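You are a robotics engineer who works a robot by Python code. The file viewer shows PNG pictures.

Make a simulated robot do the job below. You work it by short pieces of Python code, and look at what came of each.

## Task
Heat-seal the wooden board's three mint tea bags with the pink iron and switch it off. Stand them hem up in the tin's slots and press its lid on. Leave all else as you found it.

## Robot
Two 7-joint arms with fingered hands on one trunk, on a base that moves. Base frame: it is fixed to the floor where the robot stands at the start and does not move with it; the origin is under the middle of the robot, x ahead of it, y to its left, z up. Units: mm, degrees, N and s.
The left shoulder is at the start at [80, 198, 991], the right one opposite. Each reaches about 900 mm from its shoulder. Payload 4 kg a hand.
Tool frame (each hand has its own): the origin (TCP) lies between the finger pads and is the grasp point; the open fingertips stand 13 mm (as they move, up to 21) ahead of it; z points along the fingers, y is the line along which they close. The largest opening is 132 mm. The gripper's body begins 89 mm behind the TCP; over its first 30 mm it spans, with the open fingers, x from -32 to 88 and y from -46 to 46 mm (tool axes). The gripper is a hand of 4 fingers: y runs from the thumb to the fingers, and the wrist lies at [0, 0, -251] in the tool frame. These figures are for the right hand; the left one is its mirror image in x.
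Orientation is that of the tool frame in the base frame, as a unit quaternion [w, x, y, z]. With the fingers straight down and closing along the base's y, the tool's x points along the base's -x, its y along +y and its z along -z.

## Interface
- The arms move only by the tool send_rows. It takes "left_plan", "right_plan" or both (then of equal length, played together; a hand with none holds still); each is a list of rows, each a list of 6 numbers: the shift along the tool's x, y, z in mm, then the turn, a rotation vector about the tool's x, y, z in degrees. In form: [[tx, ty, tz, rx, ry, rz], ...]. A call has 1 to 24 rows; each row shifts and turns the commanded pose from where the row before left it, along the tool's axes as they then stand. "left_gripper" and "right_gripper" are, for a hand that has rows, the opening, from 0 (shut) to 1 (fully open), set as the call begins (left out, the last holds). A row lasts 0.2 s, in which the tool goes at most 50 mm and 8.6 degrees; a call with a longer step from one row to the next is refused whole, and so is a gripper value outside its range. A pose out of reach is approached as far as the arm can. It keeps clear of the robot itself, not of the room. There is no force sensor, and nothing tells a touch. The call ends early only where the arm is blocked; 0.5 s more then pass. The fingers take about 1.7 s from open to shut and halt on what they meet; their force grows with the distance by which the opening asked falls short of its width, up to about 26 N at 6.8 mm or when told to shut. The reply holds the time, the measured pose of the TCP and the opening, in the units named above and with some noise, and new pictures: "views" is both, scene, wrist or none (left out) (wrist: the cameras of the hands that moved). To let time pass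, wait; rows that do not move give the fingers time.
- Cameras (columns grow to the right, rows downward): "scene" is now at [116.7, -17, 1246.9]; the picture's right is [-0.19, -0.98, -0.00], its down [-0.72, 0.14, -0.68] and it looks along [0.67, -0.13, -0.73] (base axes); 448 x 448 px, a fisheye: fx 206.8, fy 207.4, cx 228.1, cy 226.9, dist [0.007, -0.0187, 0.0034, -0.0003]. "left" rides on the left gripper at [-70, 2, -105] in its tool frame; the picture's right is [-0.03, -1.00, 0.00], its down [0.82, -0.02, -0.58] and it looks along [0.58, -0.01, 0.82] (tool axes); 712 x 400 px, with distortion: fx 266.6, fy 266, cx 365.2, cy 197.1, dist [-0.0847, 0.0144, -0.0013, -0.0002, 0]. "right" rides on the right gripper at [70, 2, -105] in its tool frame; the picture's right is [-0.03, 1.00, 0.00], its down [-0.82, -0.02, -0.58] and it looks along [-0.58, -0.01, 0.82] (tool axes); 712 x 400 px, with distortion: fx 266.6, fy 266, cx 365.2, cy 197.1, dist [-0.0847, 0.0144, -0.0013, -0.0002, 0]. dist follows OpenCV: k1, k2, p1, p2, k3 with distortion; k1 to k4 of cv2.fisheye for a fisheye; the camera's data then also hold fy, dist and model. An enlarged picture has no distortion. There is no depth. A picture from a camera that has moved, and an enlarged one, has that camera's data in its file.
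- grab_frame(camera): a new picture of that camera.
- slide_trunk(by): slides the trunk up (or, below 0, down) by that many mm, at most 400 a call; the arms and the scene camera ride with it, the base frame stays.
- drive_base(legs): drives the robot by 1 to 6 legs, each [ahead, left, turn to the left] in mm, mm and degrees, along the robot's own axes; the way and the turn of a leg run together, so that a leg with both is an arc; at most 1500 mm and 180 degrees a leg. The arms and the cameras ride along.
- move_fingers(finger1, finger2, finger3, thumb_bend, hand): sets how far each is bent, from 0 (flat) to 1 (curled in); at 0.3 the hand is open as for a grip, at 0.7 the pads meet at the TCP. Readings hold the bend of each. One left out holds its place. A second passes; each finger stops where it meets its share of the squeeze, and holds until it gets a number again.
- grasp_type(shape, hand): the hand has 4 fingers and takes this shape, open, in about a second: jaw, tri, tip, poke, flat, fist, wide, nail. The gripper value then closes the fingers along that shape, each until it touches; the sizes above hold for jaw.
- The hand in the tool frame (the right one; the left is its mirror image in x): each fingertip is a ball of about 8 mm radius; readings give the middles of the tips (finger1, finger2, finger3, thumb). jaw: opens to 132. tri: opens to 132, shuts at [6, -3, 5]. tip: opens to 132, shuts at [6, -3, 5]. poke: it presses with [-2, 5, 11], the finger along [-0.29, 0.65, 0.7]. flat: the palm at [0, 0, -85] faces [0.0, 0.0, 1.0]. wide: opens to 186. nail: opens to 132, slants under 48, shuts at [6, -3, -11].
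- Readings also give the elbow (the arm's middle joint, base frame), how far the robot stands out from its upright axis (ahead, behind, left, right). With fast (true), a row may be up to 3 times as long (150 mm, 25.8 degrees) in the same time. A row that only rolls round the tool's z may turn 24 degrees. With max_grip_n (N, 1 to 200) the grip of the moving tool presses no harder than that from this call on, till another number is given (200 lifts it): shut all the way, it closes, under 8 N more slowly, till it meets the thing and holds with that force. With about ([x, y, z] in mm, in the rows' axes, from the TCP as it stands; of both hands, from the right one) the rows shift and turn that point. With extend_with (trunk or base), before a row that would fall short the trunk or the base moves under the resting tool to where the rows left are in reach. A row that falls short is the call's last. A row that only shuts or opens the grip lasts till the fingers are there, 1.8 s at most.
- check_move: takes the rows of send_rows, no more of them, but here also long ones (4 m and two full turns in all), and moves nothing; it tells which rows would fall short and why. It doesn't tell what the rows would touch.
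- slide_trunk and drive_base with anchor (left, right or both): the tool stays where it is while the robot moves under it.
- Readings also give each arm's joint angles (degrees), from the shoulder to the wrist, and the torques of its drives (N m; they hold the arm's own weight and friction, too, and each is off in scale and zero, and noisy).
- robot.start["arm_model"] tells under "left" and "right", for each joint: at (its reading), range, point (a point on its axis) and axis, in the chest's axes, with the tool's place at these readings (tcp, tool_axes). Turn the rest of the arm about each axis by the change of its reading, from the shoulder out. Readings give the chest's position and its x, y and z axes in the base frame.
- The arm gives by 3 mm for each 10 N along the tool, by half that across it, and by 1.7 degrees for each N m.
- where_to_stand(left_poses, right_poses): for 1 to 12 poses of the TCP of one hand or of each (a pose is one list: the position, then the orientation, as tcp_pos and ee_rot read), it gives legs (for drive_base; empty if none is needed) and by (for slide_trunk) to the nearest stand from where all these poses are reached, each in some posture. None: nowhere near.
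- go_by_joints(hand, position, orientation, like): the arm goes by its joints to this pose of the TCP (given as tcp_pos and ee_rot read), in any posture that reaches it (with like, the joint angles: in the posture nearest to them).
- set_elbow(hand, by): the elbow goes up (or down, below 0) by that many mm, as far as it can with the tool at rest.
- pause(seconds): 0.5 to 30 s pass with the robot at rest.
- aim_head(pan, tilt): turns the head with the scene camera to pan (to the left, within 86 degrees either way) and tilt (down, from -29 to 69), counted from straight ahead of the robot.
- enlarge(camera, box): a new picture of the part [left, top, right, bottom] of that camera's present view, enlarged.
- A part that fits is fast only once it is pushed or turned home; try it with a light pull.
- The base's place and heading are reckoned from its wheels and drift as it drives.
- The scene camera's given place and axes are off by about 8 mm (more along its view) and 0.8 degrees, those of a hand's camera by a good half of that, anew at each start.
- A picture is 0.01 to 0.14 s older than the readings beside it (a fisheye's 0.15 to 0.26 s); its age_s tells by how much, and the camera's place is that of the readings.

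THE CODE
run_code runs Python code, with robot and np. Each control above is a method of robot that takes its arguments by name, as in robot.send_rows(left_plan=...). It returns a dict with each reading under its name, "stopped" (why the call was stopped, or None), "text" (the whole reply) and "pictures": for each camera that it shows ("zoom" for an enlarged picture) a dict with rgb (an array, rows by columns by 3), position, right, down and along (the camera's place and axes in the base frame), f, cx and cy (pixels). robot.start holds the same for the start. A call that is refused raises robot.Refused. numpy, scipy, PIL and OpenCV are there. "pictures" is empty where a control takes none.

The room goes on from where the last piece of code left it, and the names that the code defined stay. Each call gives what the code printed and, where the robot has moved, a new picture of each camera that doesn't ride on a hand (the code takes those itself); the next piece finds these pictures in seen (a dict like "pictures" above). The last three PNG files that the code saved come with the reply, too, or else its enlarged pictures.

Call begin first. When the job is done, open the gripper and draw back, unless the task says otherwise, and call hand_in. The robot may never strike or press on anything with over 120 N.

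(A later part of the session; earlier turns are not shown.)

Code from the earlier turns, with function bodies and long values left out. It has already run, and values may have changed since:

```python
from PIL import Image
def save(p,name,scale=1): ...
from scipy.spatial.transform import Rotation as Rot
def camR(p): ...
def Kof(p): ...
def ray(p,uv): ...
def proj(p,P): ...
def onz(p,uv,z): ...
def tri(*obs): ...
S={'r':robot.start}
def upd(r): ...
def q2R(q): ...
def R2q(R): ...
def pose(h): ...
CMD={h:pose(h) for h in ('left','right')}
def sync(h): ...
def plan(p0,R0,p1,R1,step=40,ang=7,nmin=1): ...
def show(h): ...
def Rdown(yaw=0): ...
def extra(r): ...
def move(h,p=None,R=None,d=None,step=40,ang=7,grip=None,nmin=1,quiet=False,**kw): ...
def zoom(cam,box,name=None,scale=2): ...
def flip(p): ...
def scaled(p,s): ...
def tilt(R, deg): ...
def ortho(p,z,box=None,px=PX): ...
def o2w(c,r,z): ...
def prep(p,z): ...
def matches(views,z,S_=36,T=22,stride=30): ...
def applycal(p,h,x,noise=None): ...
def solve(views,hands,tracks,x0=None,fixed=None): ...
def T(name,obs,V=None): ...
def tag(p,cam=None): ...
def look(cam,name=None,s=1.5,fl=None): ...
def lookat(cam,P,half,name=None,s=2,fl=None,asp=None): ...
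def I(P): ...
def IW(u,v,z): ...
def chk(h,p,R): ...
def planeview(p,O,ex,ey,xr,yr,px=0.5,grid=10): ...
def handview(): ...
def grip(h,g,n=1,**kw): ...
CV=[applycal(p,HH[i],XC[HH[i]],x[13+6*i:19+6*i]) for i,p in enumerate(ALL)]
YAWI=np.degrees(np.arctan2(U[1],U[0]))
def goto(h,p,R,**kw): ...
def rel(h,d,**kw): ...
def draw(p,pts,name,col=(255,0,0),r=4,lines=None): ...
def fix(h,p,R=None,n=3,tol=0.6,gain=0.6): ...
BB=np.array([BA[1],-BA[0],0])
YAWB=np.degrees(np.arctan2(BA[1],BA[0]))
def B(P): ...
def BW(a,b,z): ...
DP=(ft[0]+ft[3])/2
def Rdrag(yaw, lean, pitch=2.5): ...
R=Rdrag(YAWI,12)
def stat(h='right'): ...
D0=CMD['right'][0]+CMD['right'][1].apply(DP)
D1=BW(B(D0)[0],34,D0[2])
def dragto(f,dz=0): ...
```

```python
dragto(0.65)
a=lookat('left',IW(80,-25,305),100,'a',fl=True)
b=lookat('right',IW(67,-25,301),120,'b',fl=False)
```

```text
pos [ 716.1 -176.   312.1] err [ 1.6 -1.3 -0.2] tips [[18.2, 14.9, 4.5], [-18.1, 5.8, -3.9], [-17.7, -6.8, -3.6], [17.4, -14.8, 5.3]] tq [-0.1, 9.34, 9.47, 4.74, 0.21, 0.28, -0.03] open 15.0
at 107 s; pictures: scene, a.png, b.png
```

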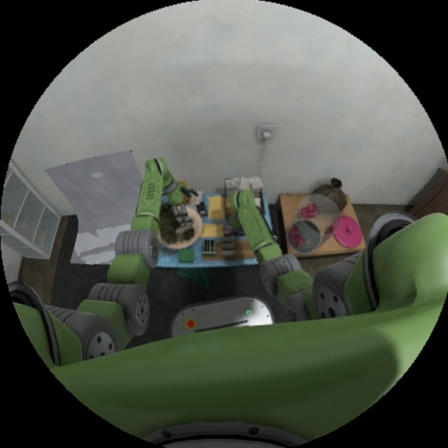

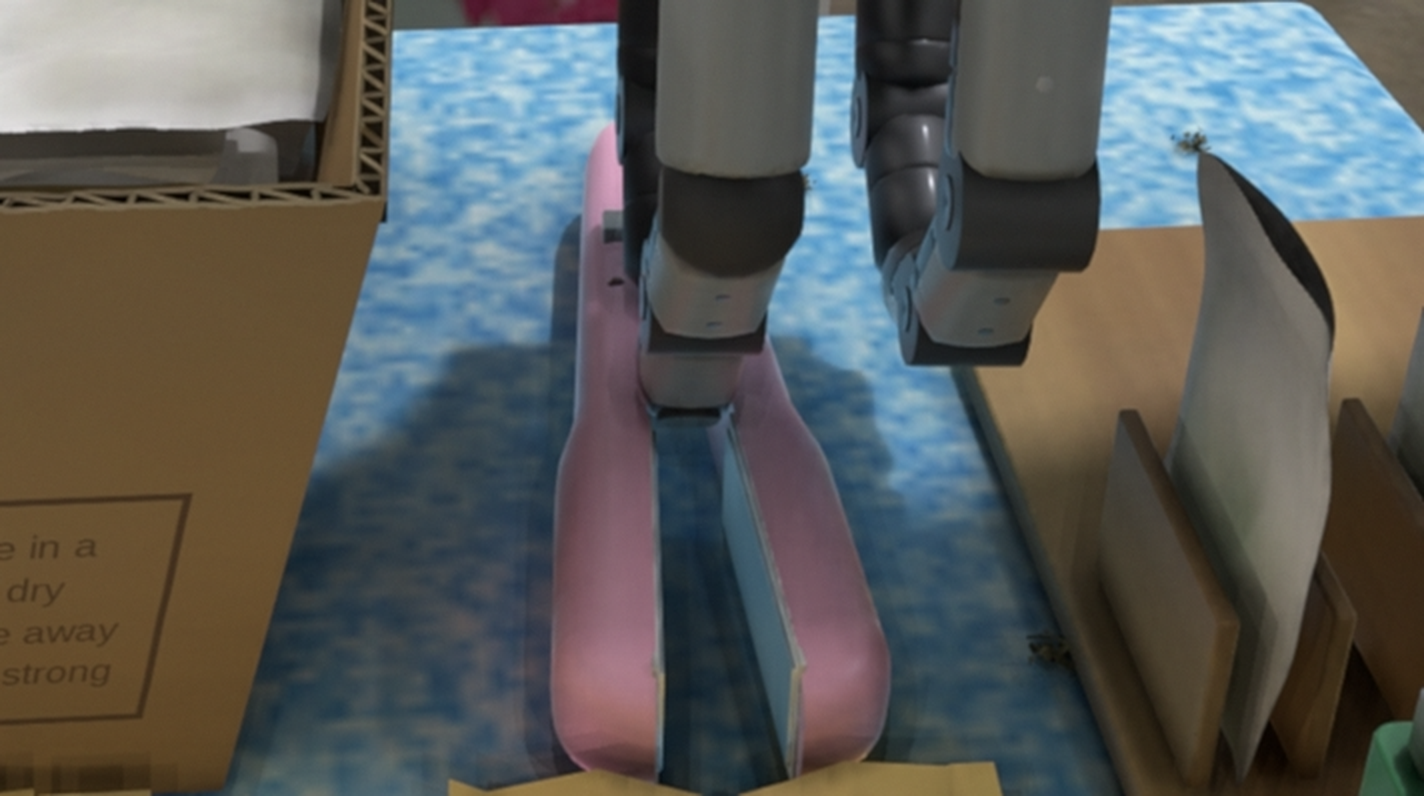

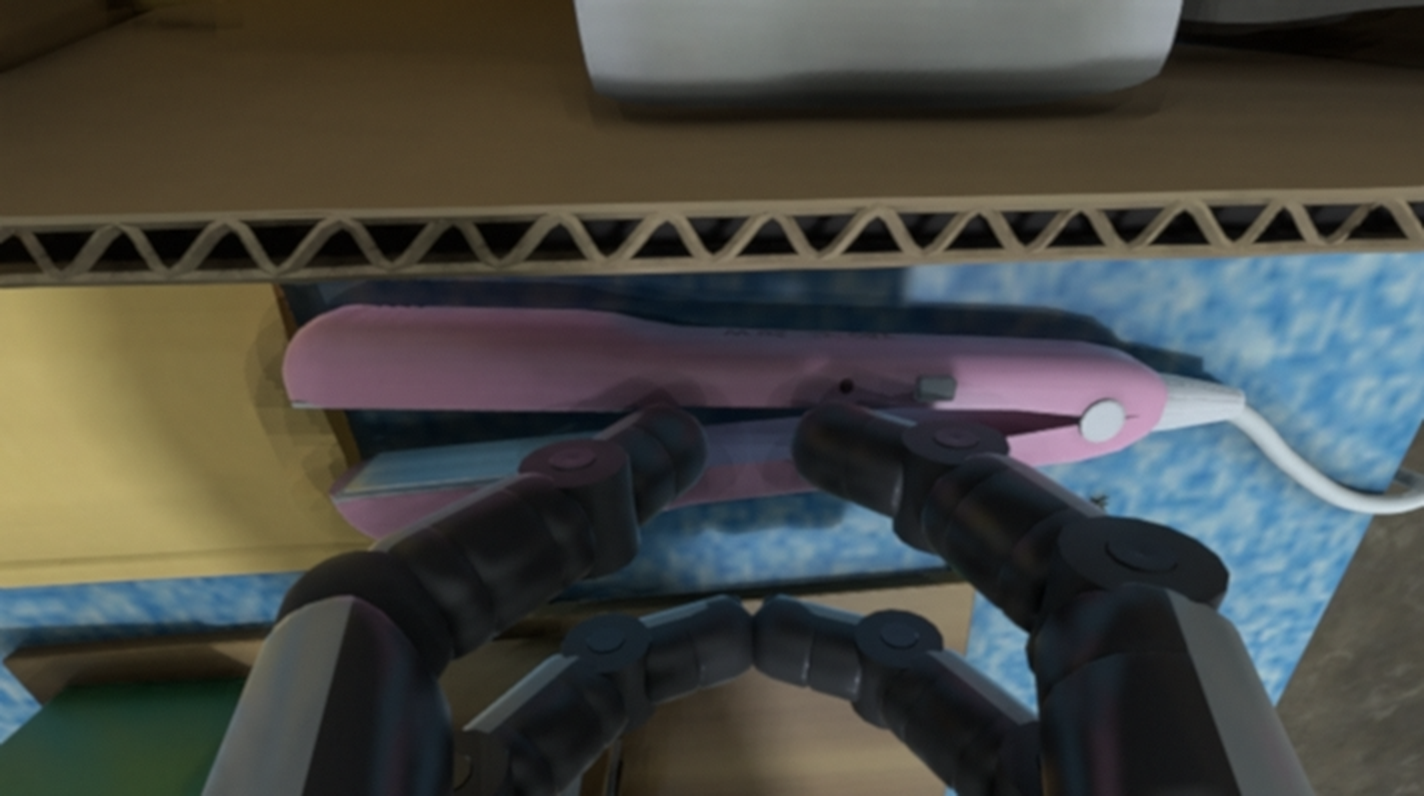

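```python
dragto(1.0,dz=-0.3)
a=lookat('left',IW(80,-40,305),100,'a',fl=True)
move('right',d=[0,0,15],step=5,quiet=True)
move('right',d=[0,0,70],step=20,quiet=True)
i1=lookat('right',BW(55,35,295),120,'b',fl=False)
i2=lookat('left',BW(55,35,295),110,'c',fl=True)
```

```text
pos [ 703.6 -173.   315. ] err [2.6 0.2 0.1] tips [[18.2, 14.9, 4.5], [-18.1, 5.8, -3.9], [-17.7, -6.8, -3.6], [17.8, -14.5, 4.5]] tq [-0.01, 9.58, 8.18, 3.85, 0.41, 0.55, -0.01] open 14.8
at 112 s; pictures: scene, a.png, b.png, c.png
```

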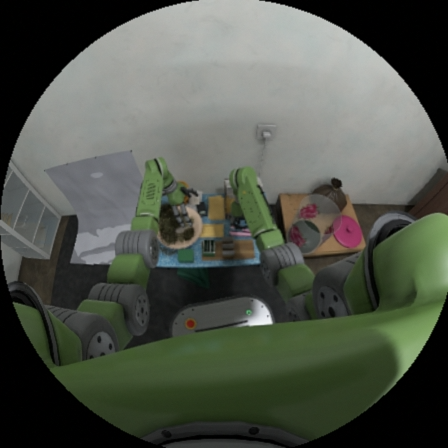

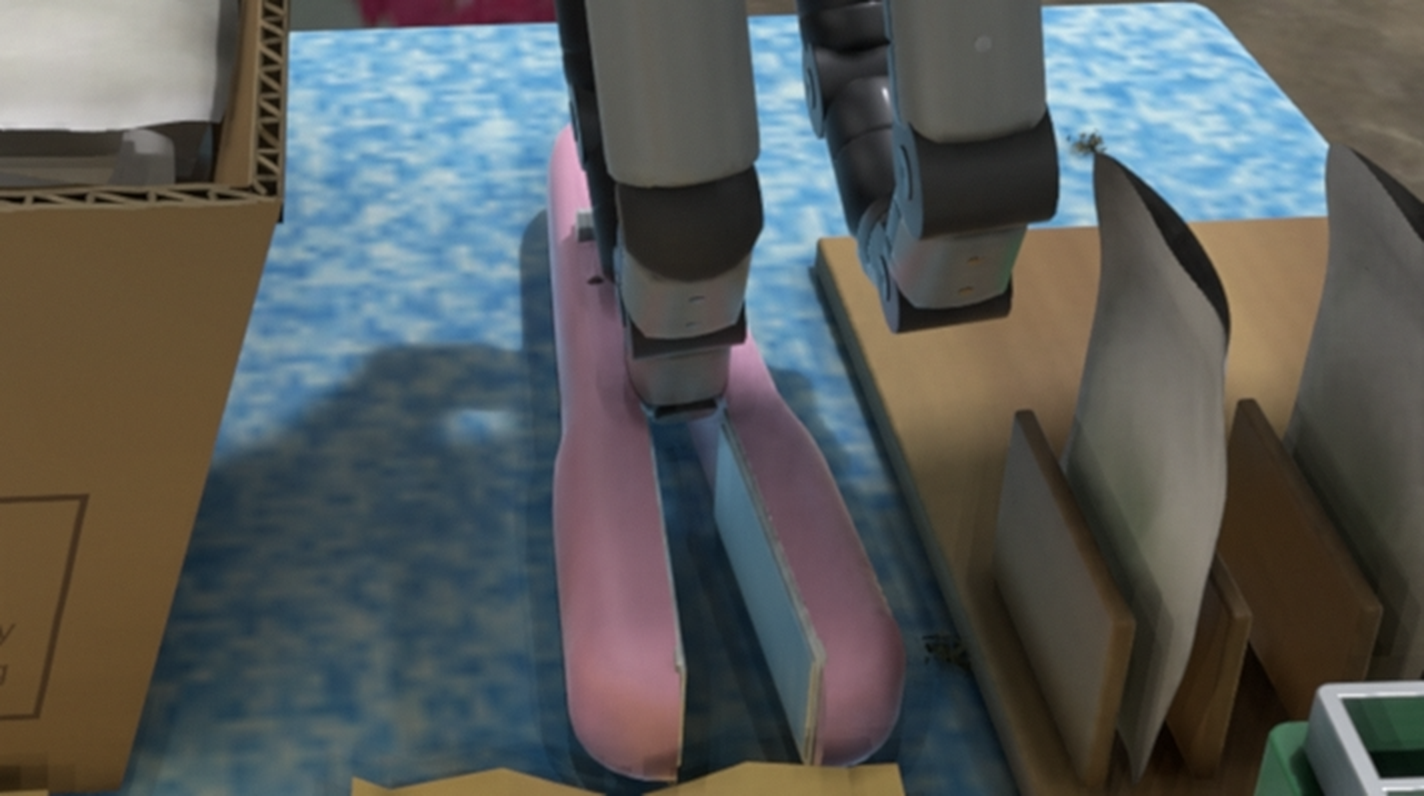

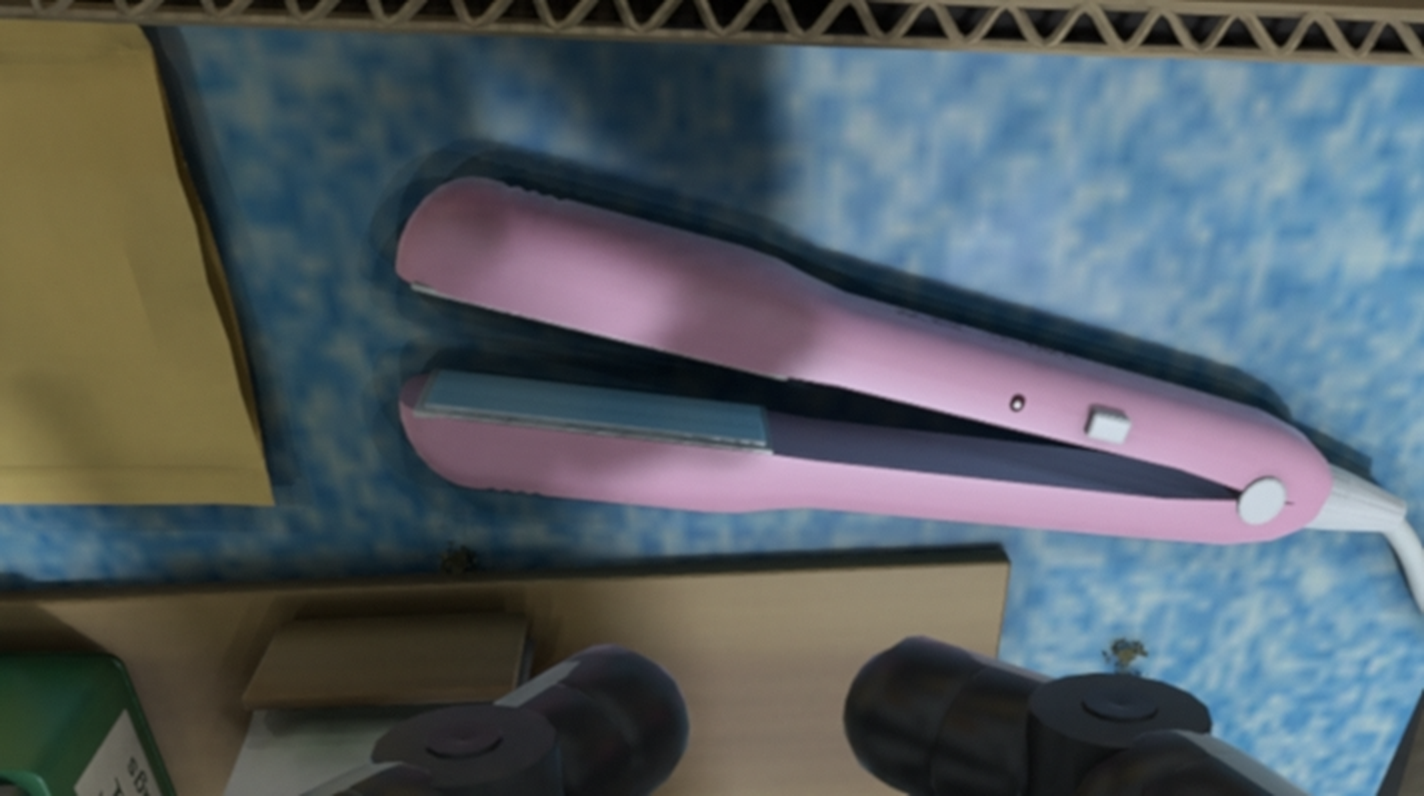

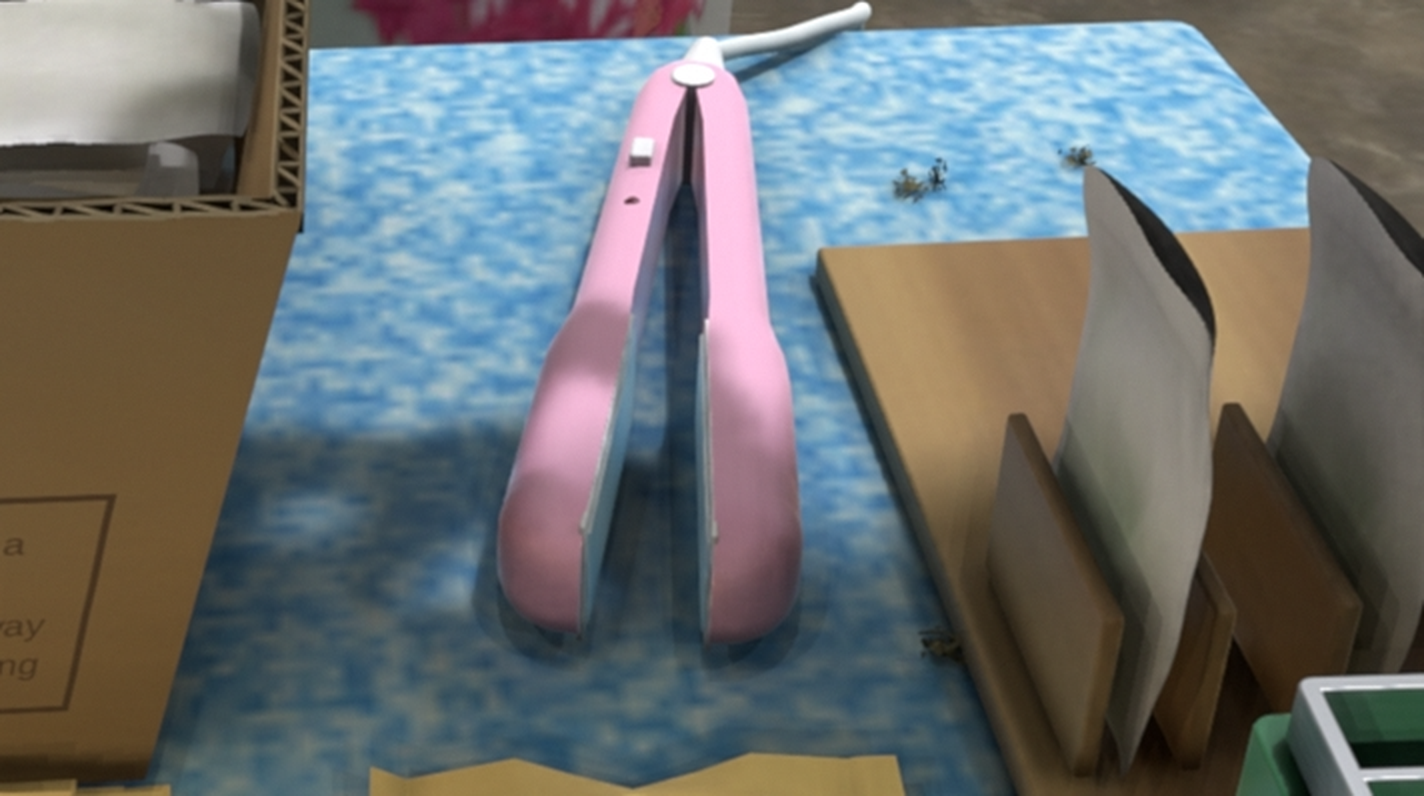

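```python
for n,u1,u2 in [('hinge',(1262,500),(693,75)),('button',(1107,426),(642,149)),('led',(1017,403),(631,201)),('fp',(411,287),(582,531)),('np',(415,413),(716,541))]:
    P,e=tri((i1,u1),(i2,u2));print(n,P,B(P),e)
upd(robot.pause(seconds=3))
i3=lookat('right',BW(55,35,295),120,'a',fl=False)
i4=look('right','b',fl=False)
zz=zoom('scene',[215,175,305,280],'c.png')
```

```text
hinge [ 686.5 -264.8  301.5] [-39.3  17.8 301.5] [0.7 0.7]
button [ 705.5 -237.1  302.6] [ -8.8  32.  302.6] [0.7 0.7]
led [ 711.7 -222.9  300.7] [  6.3  35.8 300.7] [0.9 0.9]
fp [ 747.2 -133.6  300.7] [100.2  55.8 300.7] [1. 1.]
np [ 729.5 -127.1  300.3] [103.7  37.2 300.3] [0.8 0.8]
at 115 s; pictures: scene, a.png, b.png, c.png
```

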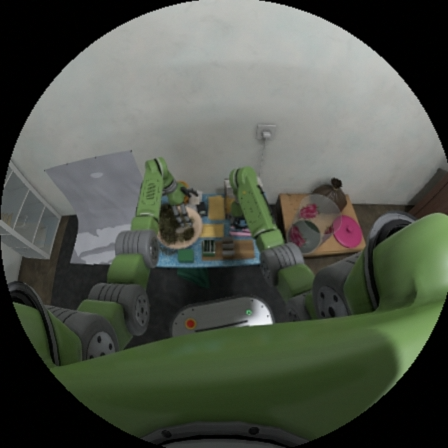

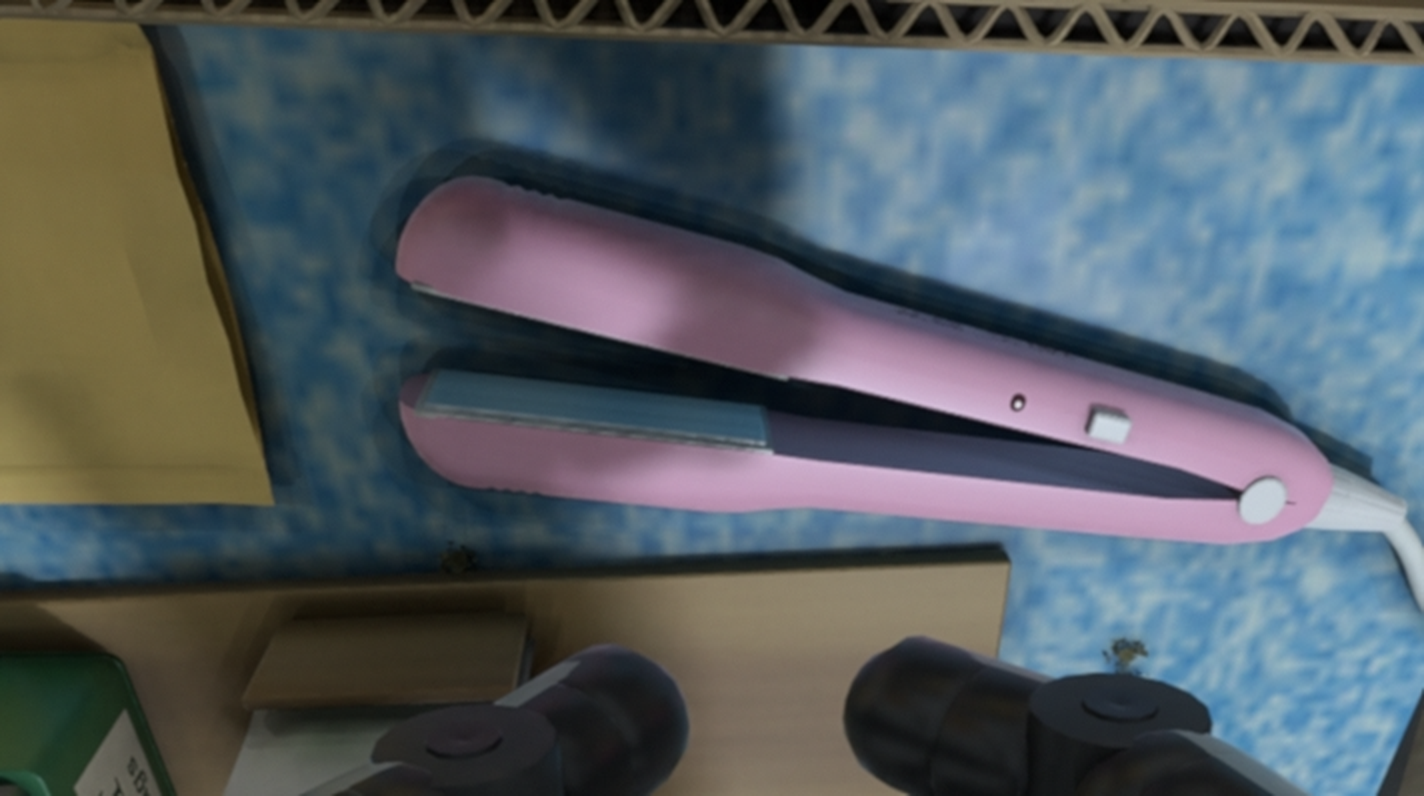

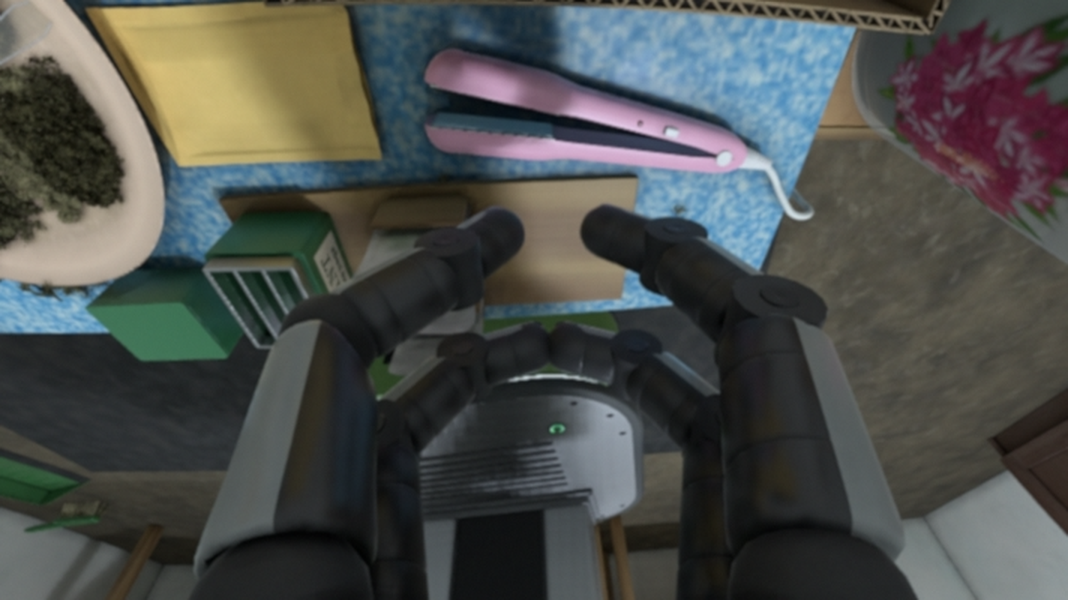

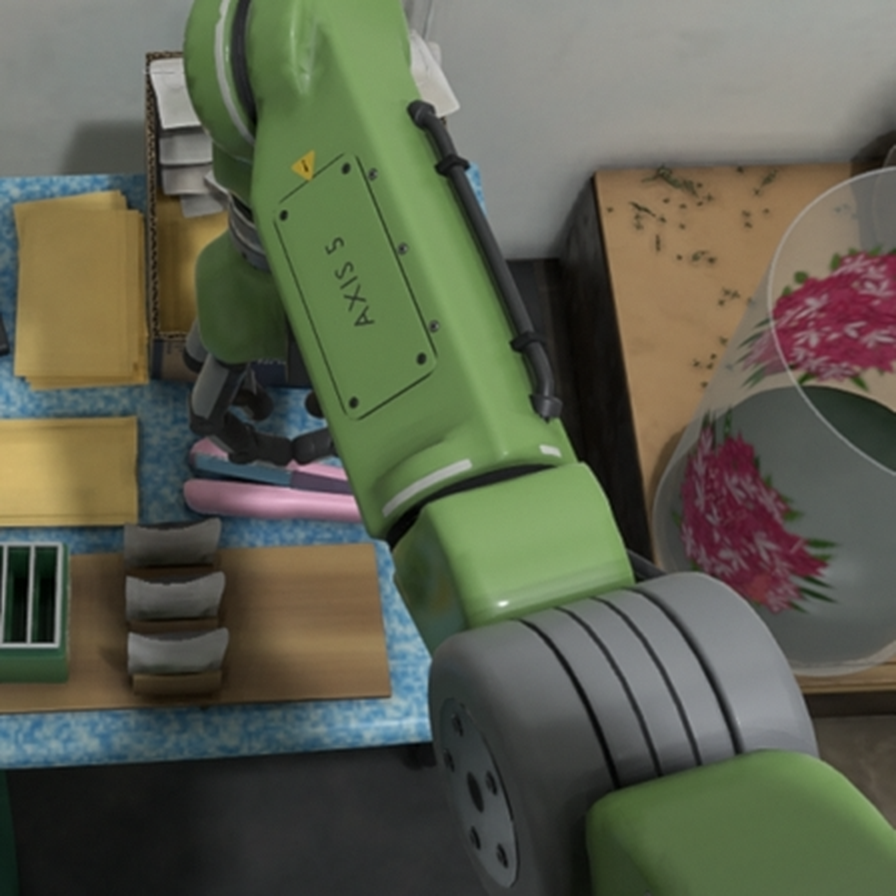

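```python
env0=[onz(CV[6],uv,282) for uv in [(866,401),(1062,152),(1230,290),(1056,550)]]
print('env before',env0)
print('env now',[onz(i4,uv,282) for uv in [(382,158),(178,165),(88,8),(347,8)]])
upd(robot.grasp_type(shape='jaw',hand='right'))
move('right',d=[-20,0,50],quiet=True)
move('right',[640,-300,450],tilt(Rdown(80),10))
a=look('right','a')
b=lookat('right',[680,-320,200],220,'b')
```

```text
env before [array([ 733. , -107.9,  282. ]), array([725.1,   5.3, 282. ]), array([796.9,   3.6, 282. ]), array([ 803.5, -100.7,  282. ])]
env now [array([713.6, -90.6, 282. ]), array([736.9,  20.4, 282. ]), array([807.1,   4.5, 282. ]), array([ 780.5, -105. ,  282. ])]
["right joints allow a turn about the tool's z of: [240.0, -130.0]"]
right t 120.0 pos [ 641.3 -298.8  448.7] err [ 1.3  1.2 -1.3] rot err [ 0.1 -0.1 -0.2] open 131.8
at 121 s; pictures: scene, a.png, b.png
```

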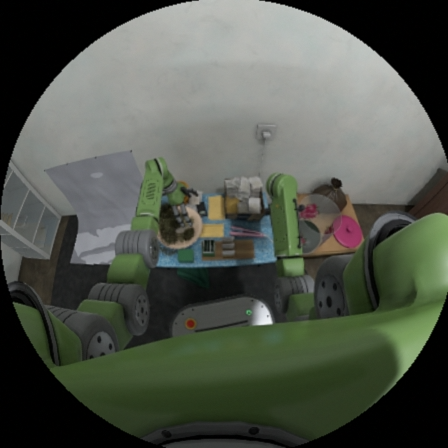

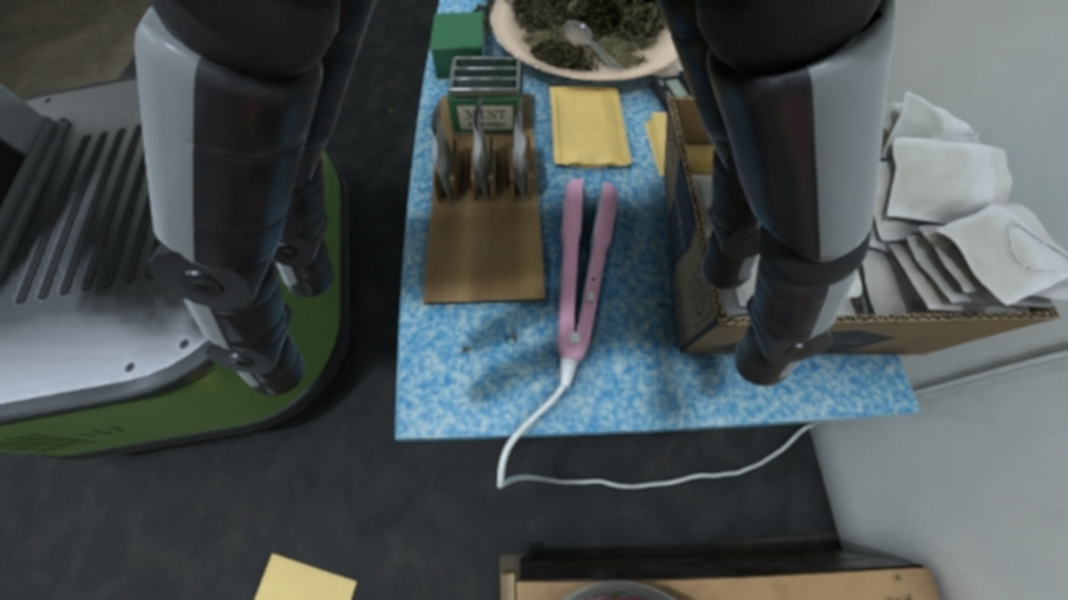

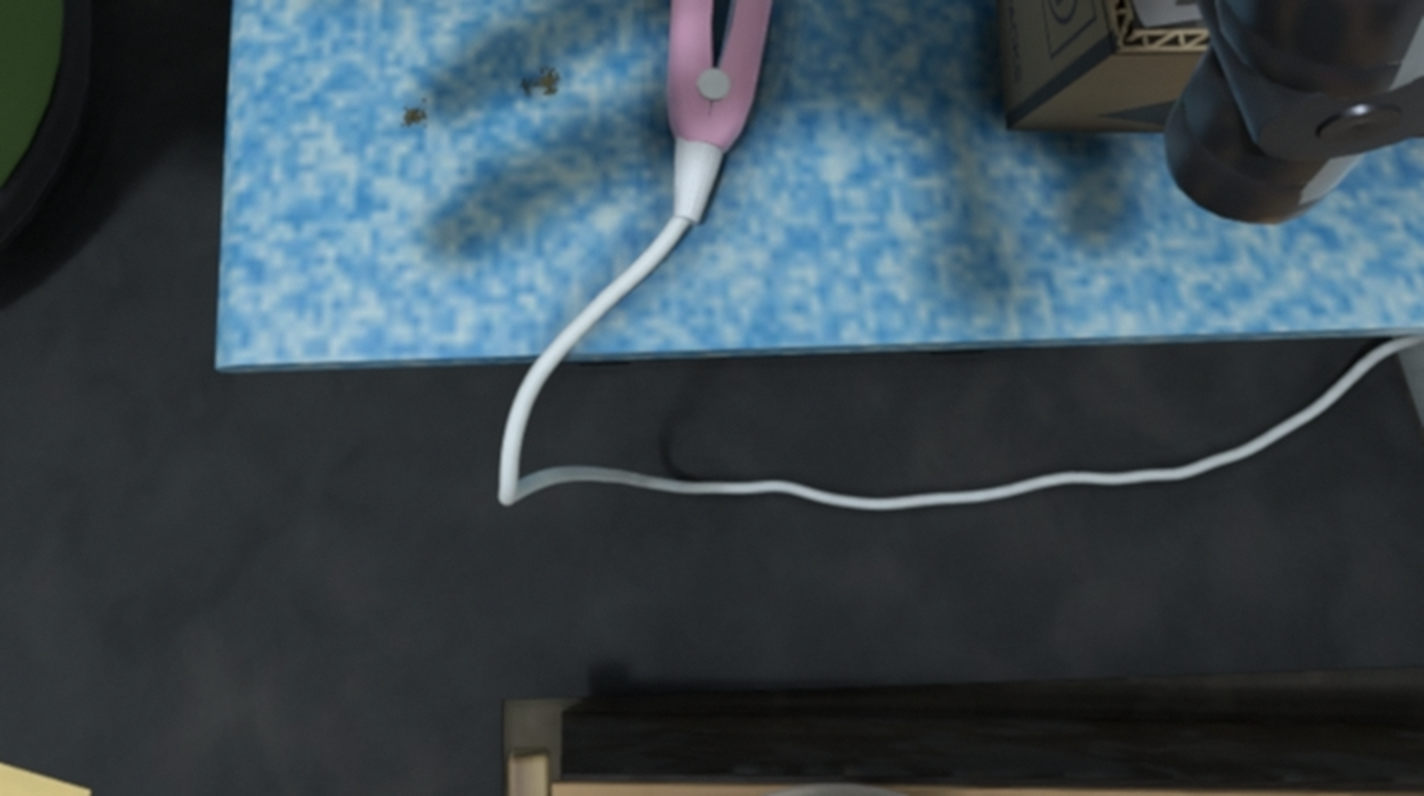

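```python
RPU=Rdown(YAWB-90)
grip('right',0.0)
move('right',BW(-34,-34,400),RPU)
goto('right',BW(-34,-32,297),RPU,step=15)
a=look('right','a')
b=lookat('left',BW(30,10,295),110,'b',fl=True)
```

```text
open 0.1 bend [0.71, 0.7, 0.71, 0.7] [[18.1, 6.2, 5.6], [-18.0, 6.6, 4.7], [-18.2, -5.5, 5.2], [17.8, -4.8, 5.3]] []
["right joints allow a turn about the tool's z of: [130.0, -220.0]"]
right t 129.9 pos [ 638.  -249.9  396.7] err [ 1.8  1.  -3.3] rot err [-0.4 -0.3 -0. ] open 0.1
right at [ 639.  -251.5  297.7] off [ 0.8 -0.2  0.7] rot [0.1 0.1 0.1]
at 134 s; pictures: scene, a.png, b.png
```

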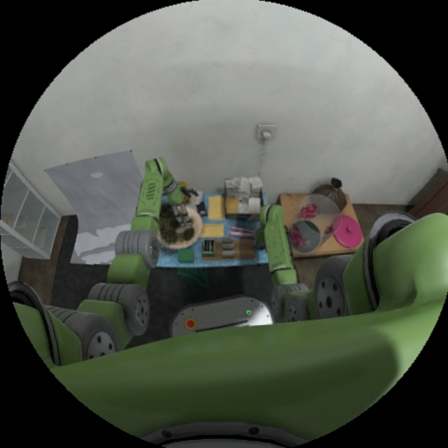

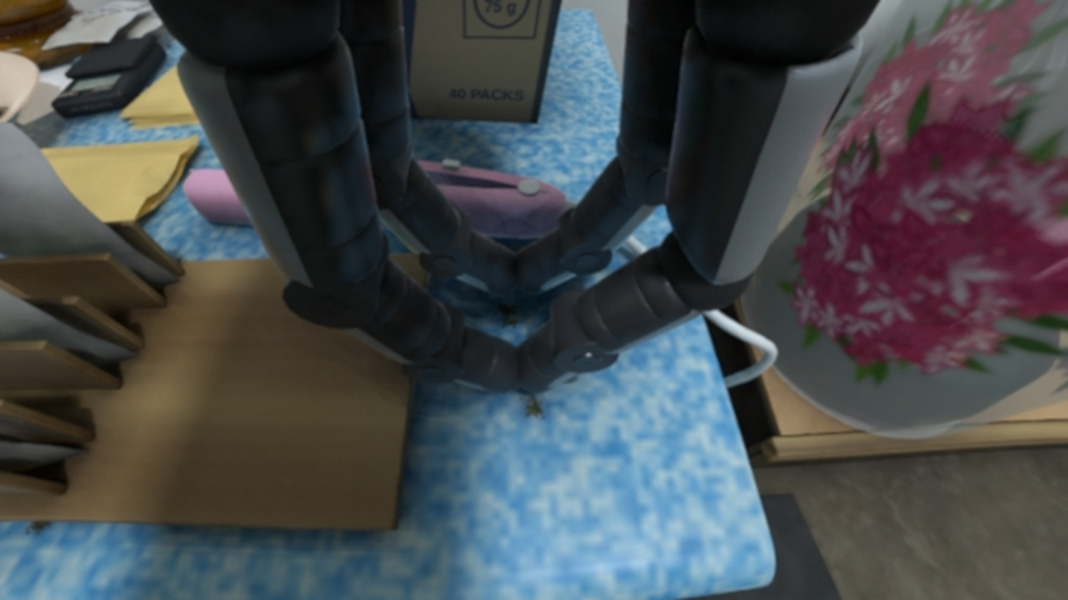

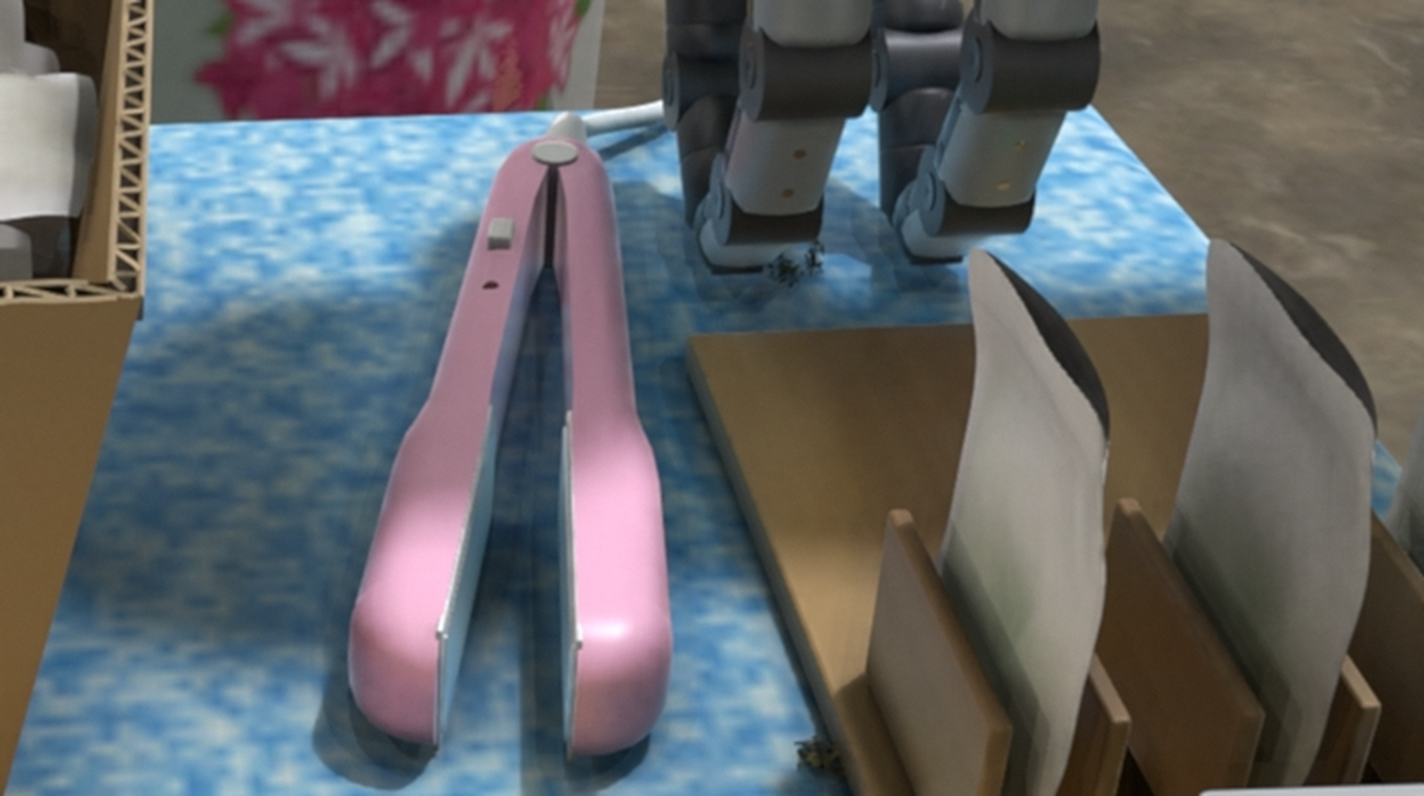

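```python
move('right',d=BB*27,step=3)
print(B(pose('right')[0]))
b1=lookat('left',BW(30,10,295),110,'a',fl=True)
move('right',d=-BB*12,step=3,quiet=True)
move('right',d=[0,0,70],step=20,quiet=True)
b2=lookat('left',BW(30,10,295),110,'b',fl=True)
move('right',BW(-15,0,400),Rdown(YAWB),grip=0.6)
b3=lookat('right',BW(40,35,295),130,'c')
```

```text
["right joints allow a turn about the tool's z of: [110.0, -230.0]"]
right t 136.3 pos [ 664.8 -257.2  296.7] err [ 1.3 -0.7 -2.1] rot err [0.1 0.2 0.4] open 0.1
[-35.4  -4.8 296.7]
["right joints allow a turn about the tool's z of: [220.0, -130.0]"]
right t 142.4 pos [ 674.6 -239.1  397.5] err [ 1.7 -1.2 -2.5] rot err [-0.1 -0.4  0.3] open 79.5
at 142 s; pictures: scene, a.png, b.png, c.png
```

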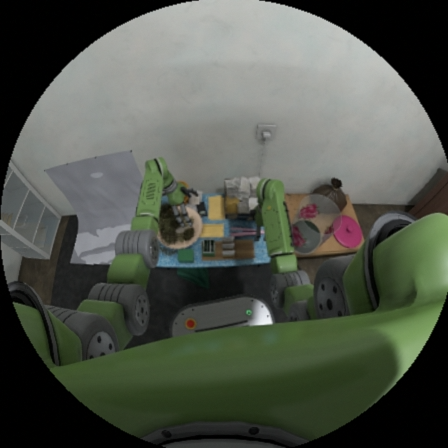

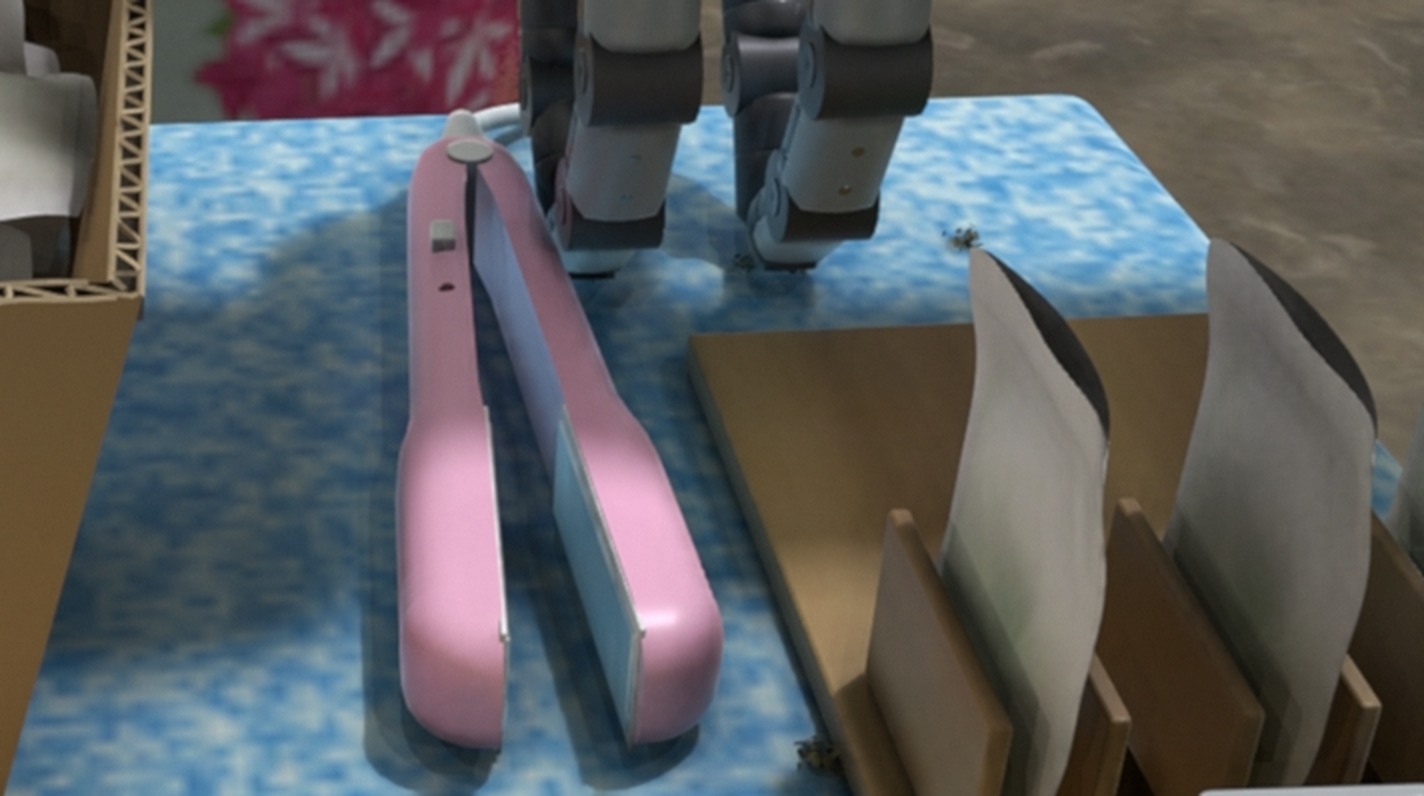

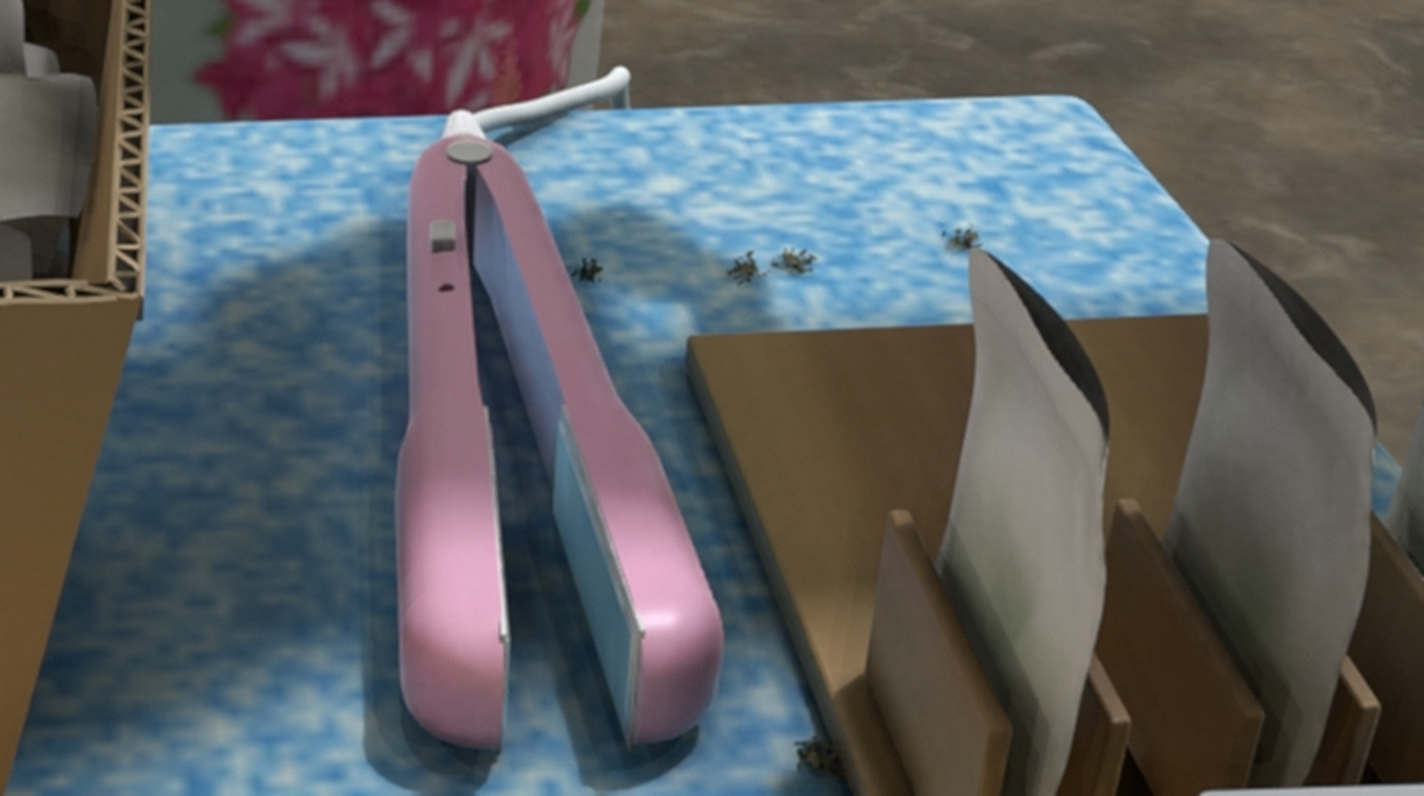

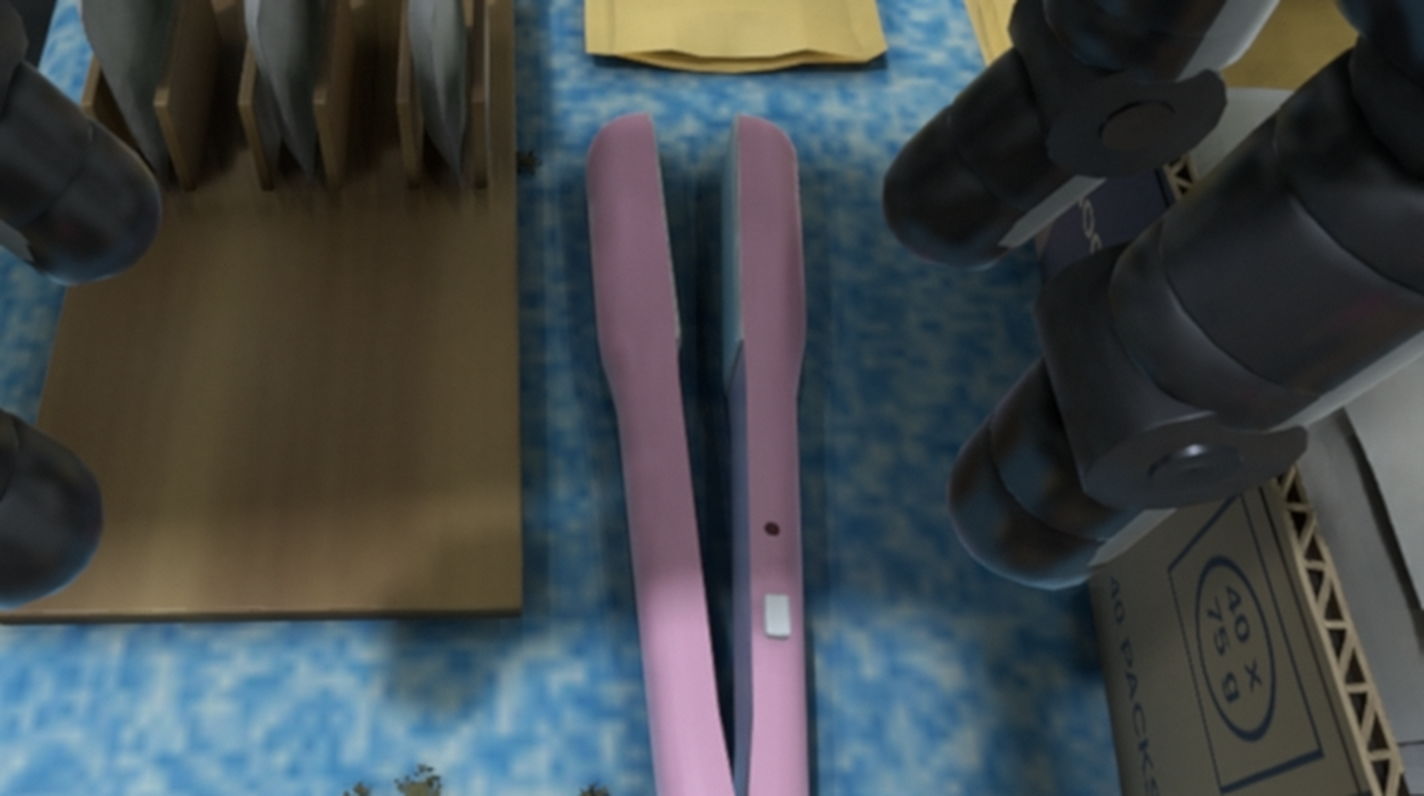

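```python
IR={}
for n,u1,u2 in [('button',(777,612),(442,231)),('led',(771,528),(446,288)),('fp',(737,117),(505,638)),('np',(651,115),(642,632)),('fpi',(742,341),(486,406)),('npi',(680,339),(565,406))]:
    P,e=tri((b3,u1),(b2,u2));print(n,P,B(P),e,B(onz(b3,u1,300.7 if n!='button' else 302.8)));IR[n]=P
print('hinge',B(onz(b2,(469,151),301.4)))
print('board corner',B(onz(b3,(521,609),285.5)),B(onz(b2,(690,336),285.5)),B(onz(b3,(515,10),285.5)))
for uv in [(588,170),(597,340),(617,420),(630,550),(643,680),(655,790),(798,170),(806,330),(798,410),(801,550),(805,680),(808,790)]: print(uv,B(onz(b3,uv,291.5)))
print('box rim',[B(onz(b3,uv,367)) for uv in [(1280,480),(1378,790)]],[B(onz(b2,uv,367)) for uv in [(143,298),(148,10)]], 'foot',B(onz(b3,(1120,790),280)),B(onz(b3,(1088,580),280)))
```

```text
button [ 715.6 -239.8  302. ] [ -9.8  42.4 302. ] [0.1 0.1] [-10.1  42.1 302.8]
led [ 719.5 -224.5  300. ] [  5.9  43.6 300. ] [0.1 0.1] [  5.6  43.4 300.7]
fp [ 739.5 -131.6  299.9] [100.9  47.9 299.9] [0.2 0.2] [100.1  47.9 300.7]
np [ 721.4 -128.   300.1] [101.5  29.4 300.1] [0.4 0.4] [100.8  29.7 300.7]
fpi [ 724.6 -187.3  300.6] [ 43.5  42.5 300.6] [0.2 0.2] [ 43.4  42.7 300.7]
npi [ 713.1 -184.6  300.5] [ 44.2  30.7 300.5] [0.5 0.5] [ 44.   31.1 300.7]
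hinge [-40.3  33.9 301.4]
board corner [ -2.2   1.  285.5] [  0.1   0.7 285.5] [150.3   1.3 285.5]
(588, 170) [ 93.6  16.5 291.5]
(597, 340) [ 50.   16.4 291.5]
(617, 420) [ 32.1  19.3 291.5]
(630, 550) [  6.   20.2 291.5]
(643, 680) [-17.1  20.9 291.5]
(655, 790) [-34.6  21.6 291.5]
(798, 170) [ 93.2  61.5 291.5]
(806, 330) [ 51.9  57.5 291.5]
(798, 410) [ 33.9  53.5 291.5]
(801, 550) [  5.6  50.1 291.5]
(805, 680) [-17.4  47.6 291.5]
(808, 790) [-34.9  45.7 291.5]
box rim [array([-19.8,  88.3, 367. ]), array([-54.2,  86. , 367. ])] [array([123.2,  94.3, 367. ]), array([ 45. ,  91.2, 367. ])] foot [-32.7 100.1 280. ] [  4.2 104.6 280. ]
at 142 s; pictures: none, as the robot has not moved
```

```python
IH=BW(-42,33.8,290.5);IY=YAWB-1.96
def idir(yaw): return np.array([np.cos(np.radians(yaw)),np.sin(np.radians(yaw)),0])
GC=IH+56*idir(IY)
def Rg(yaw,lean): # lean: top of the hand toward the robot
    return Rdown(yaw)*Rot.from_euler('x',lean,degrees=True)
RG=Rg(IY,6);print(RG.apply([0,0,1])@BB, RG.apply([0,1,0])@BB,B(GC))
grip('right',39/132)
goto('right',GC-12*BB+[0,0,80],RG)
r=S['r'];print(r['right_opening'],r['right_fingertips'])
p,R=pose('right');b=lookat('left',p+[0,0,20],130,'a',fl=True)
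im=planeview(b,p+R.apply([-18,0,0]),R.apply([0,1,0]),R.apply([0,0,1]),(-80,80),(-100,30),px=.15)
Image.fromarray(im).save('b.png')
print(B(b['position']))
```

```text
0.10446730867244755 -0.9939400482614337 [ 14.   35.7 290.5]
open 38.2 bend [0.59, 0.59, 0.59, 0.58] [[18.4, 26.3, 4.7], [-18.4, 26.5, 4.5], [-17.8, -25.6, 4.5], [18.2, -27.4, 4.5]] []
right at [ 702.  -213.4  368.9] off [ 0.8 -0.1 -1.6] rot [ 0.4 -0.1 -0.1]
38.5 [[17.6, 27.3, 5.4], [-18.5, 27.6, 4.5], [-18.0, -27.2, 4.7], [18.2, -27.4, 4.5]]
[380.5  96.8 513.1]
at 147 s; pictures: scene, a.png, b.png
```

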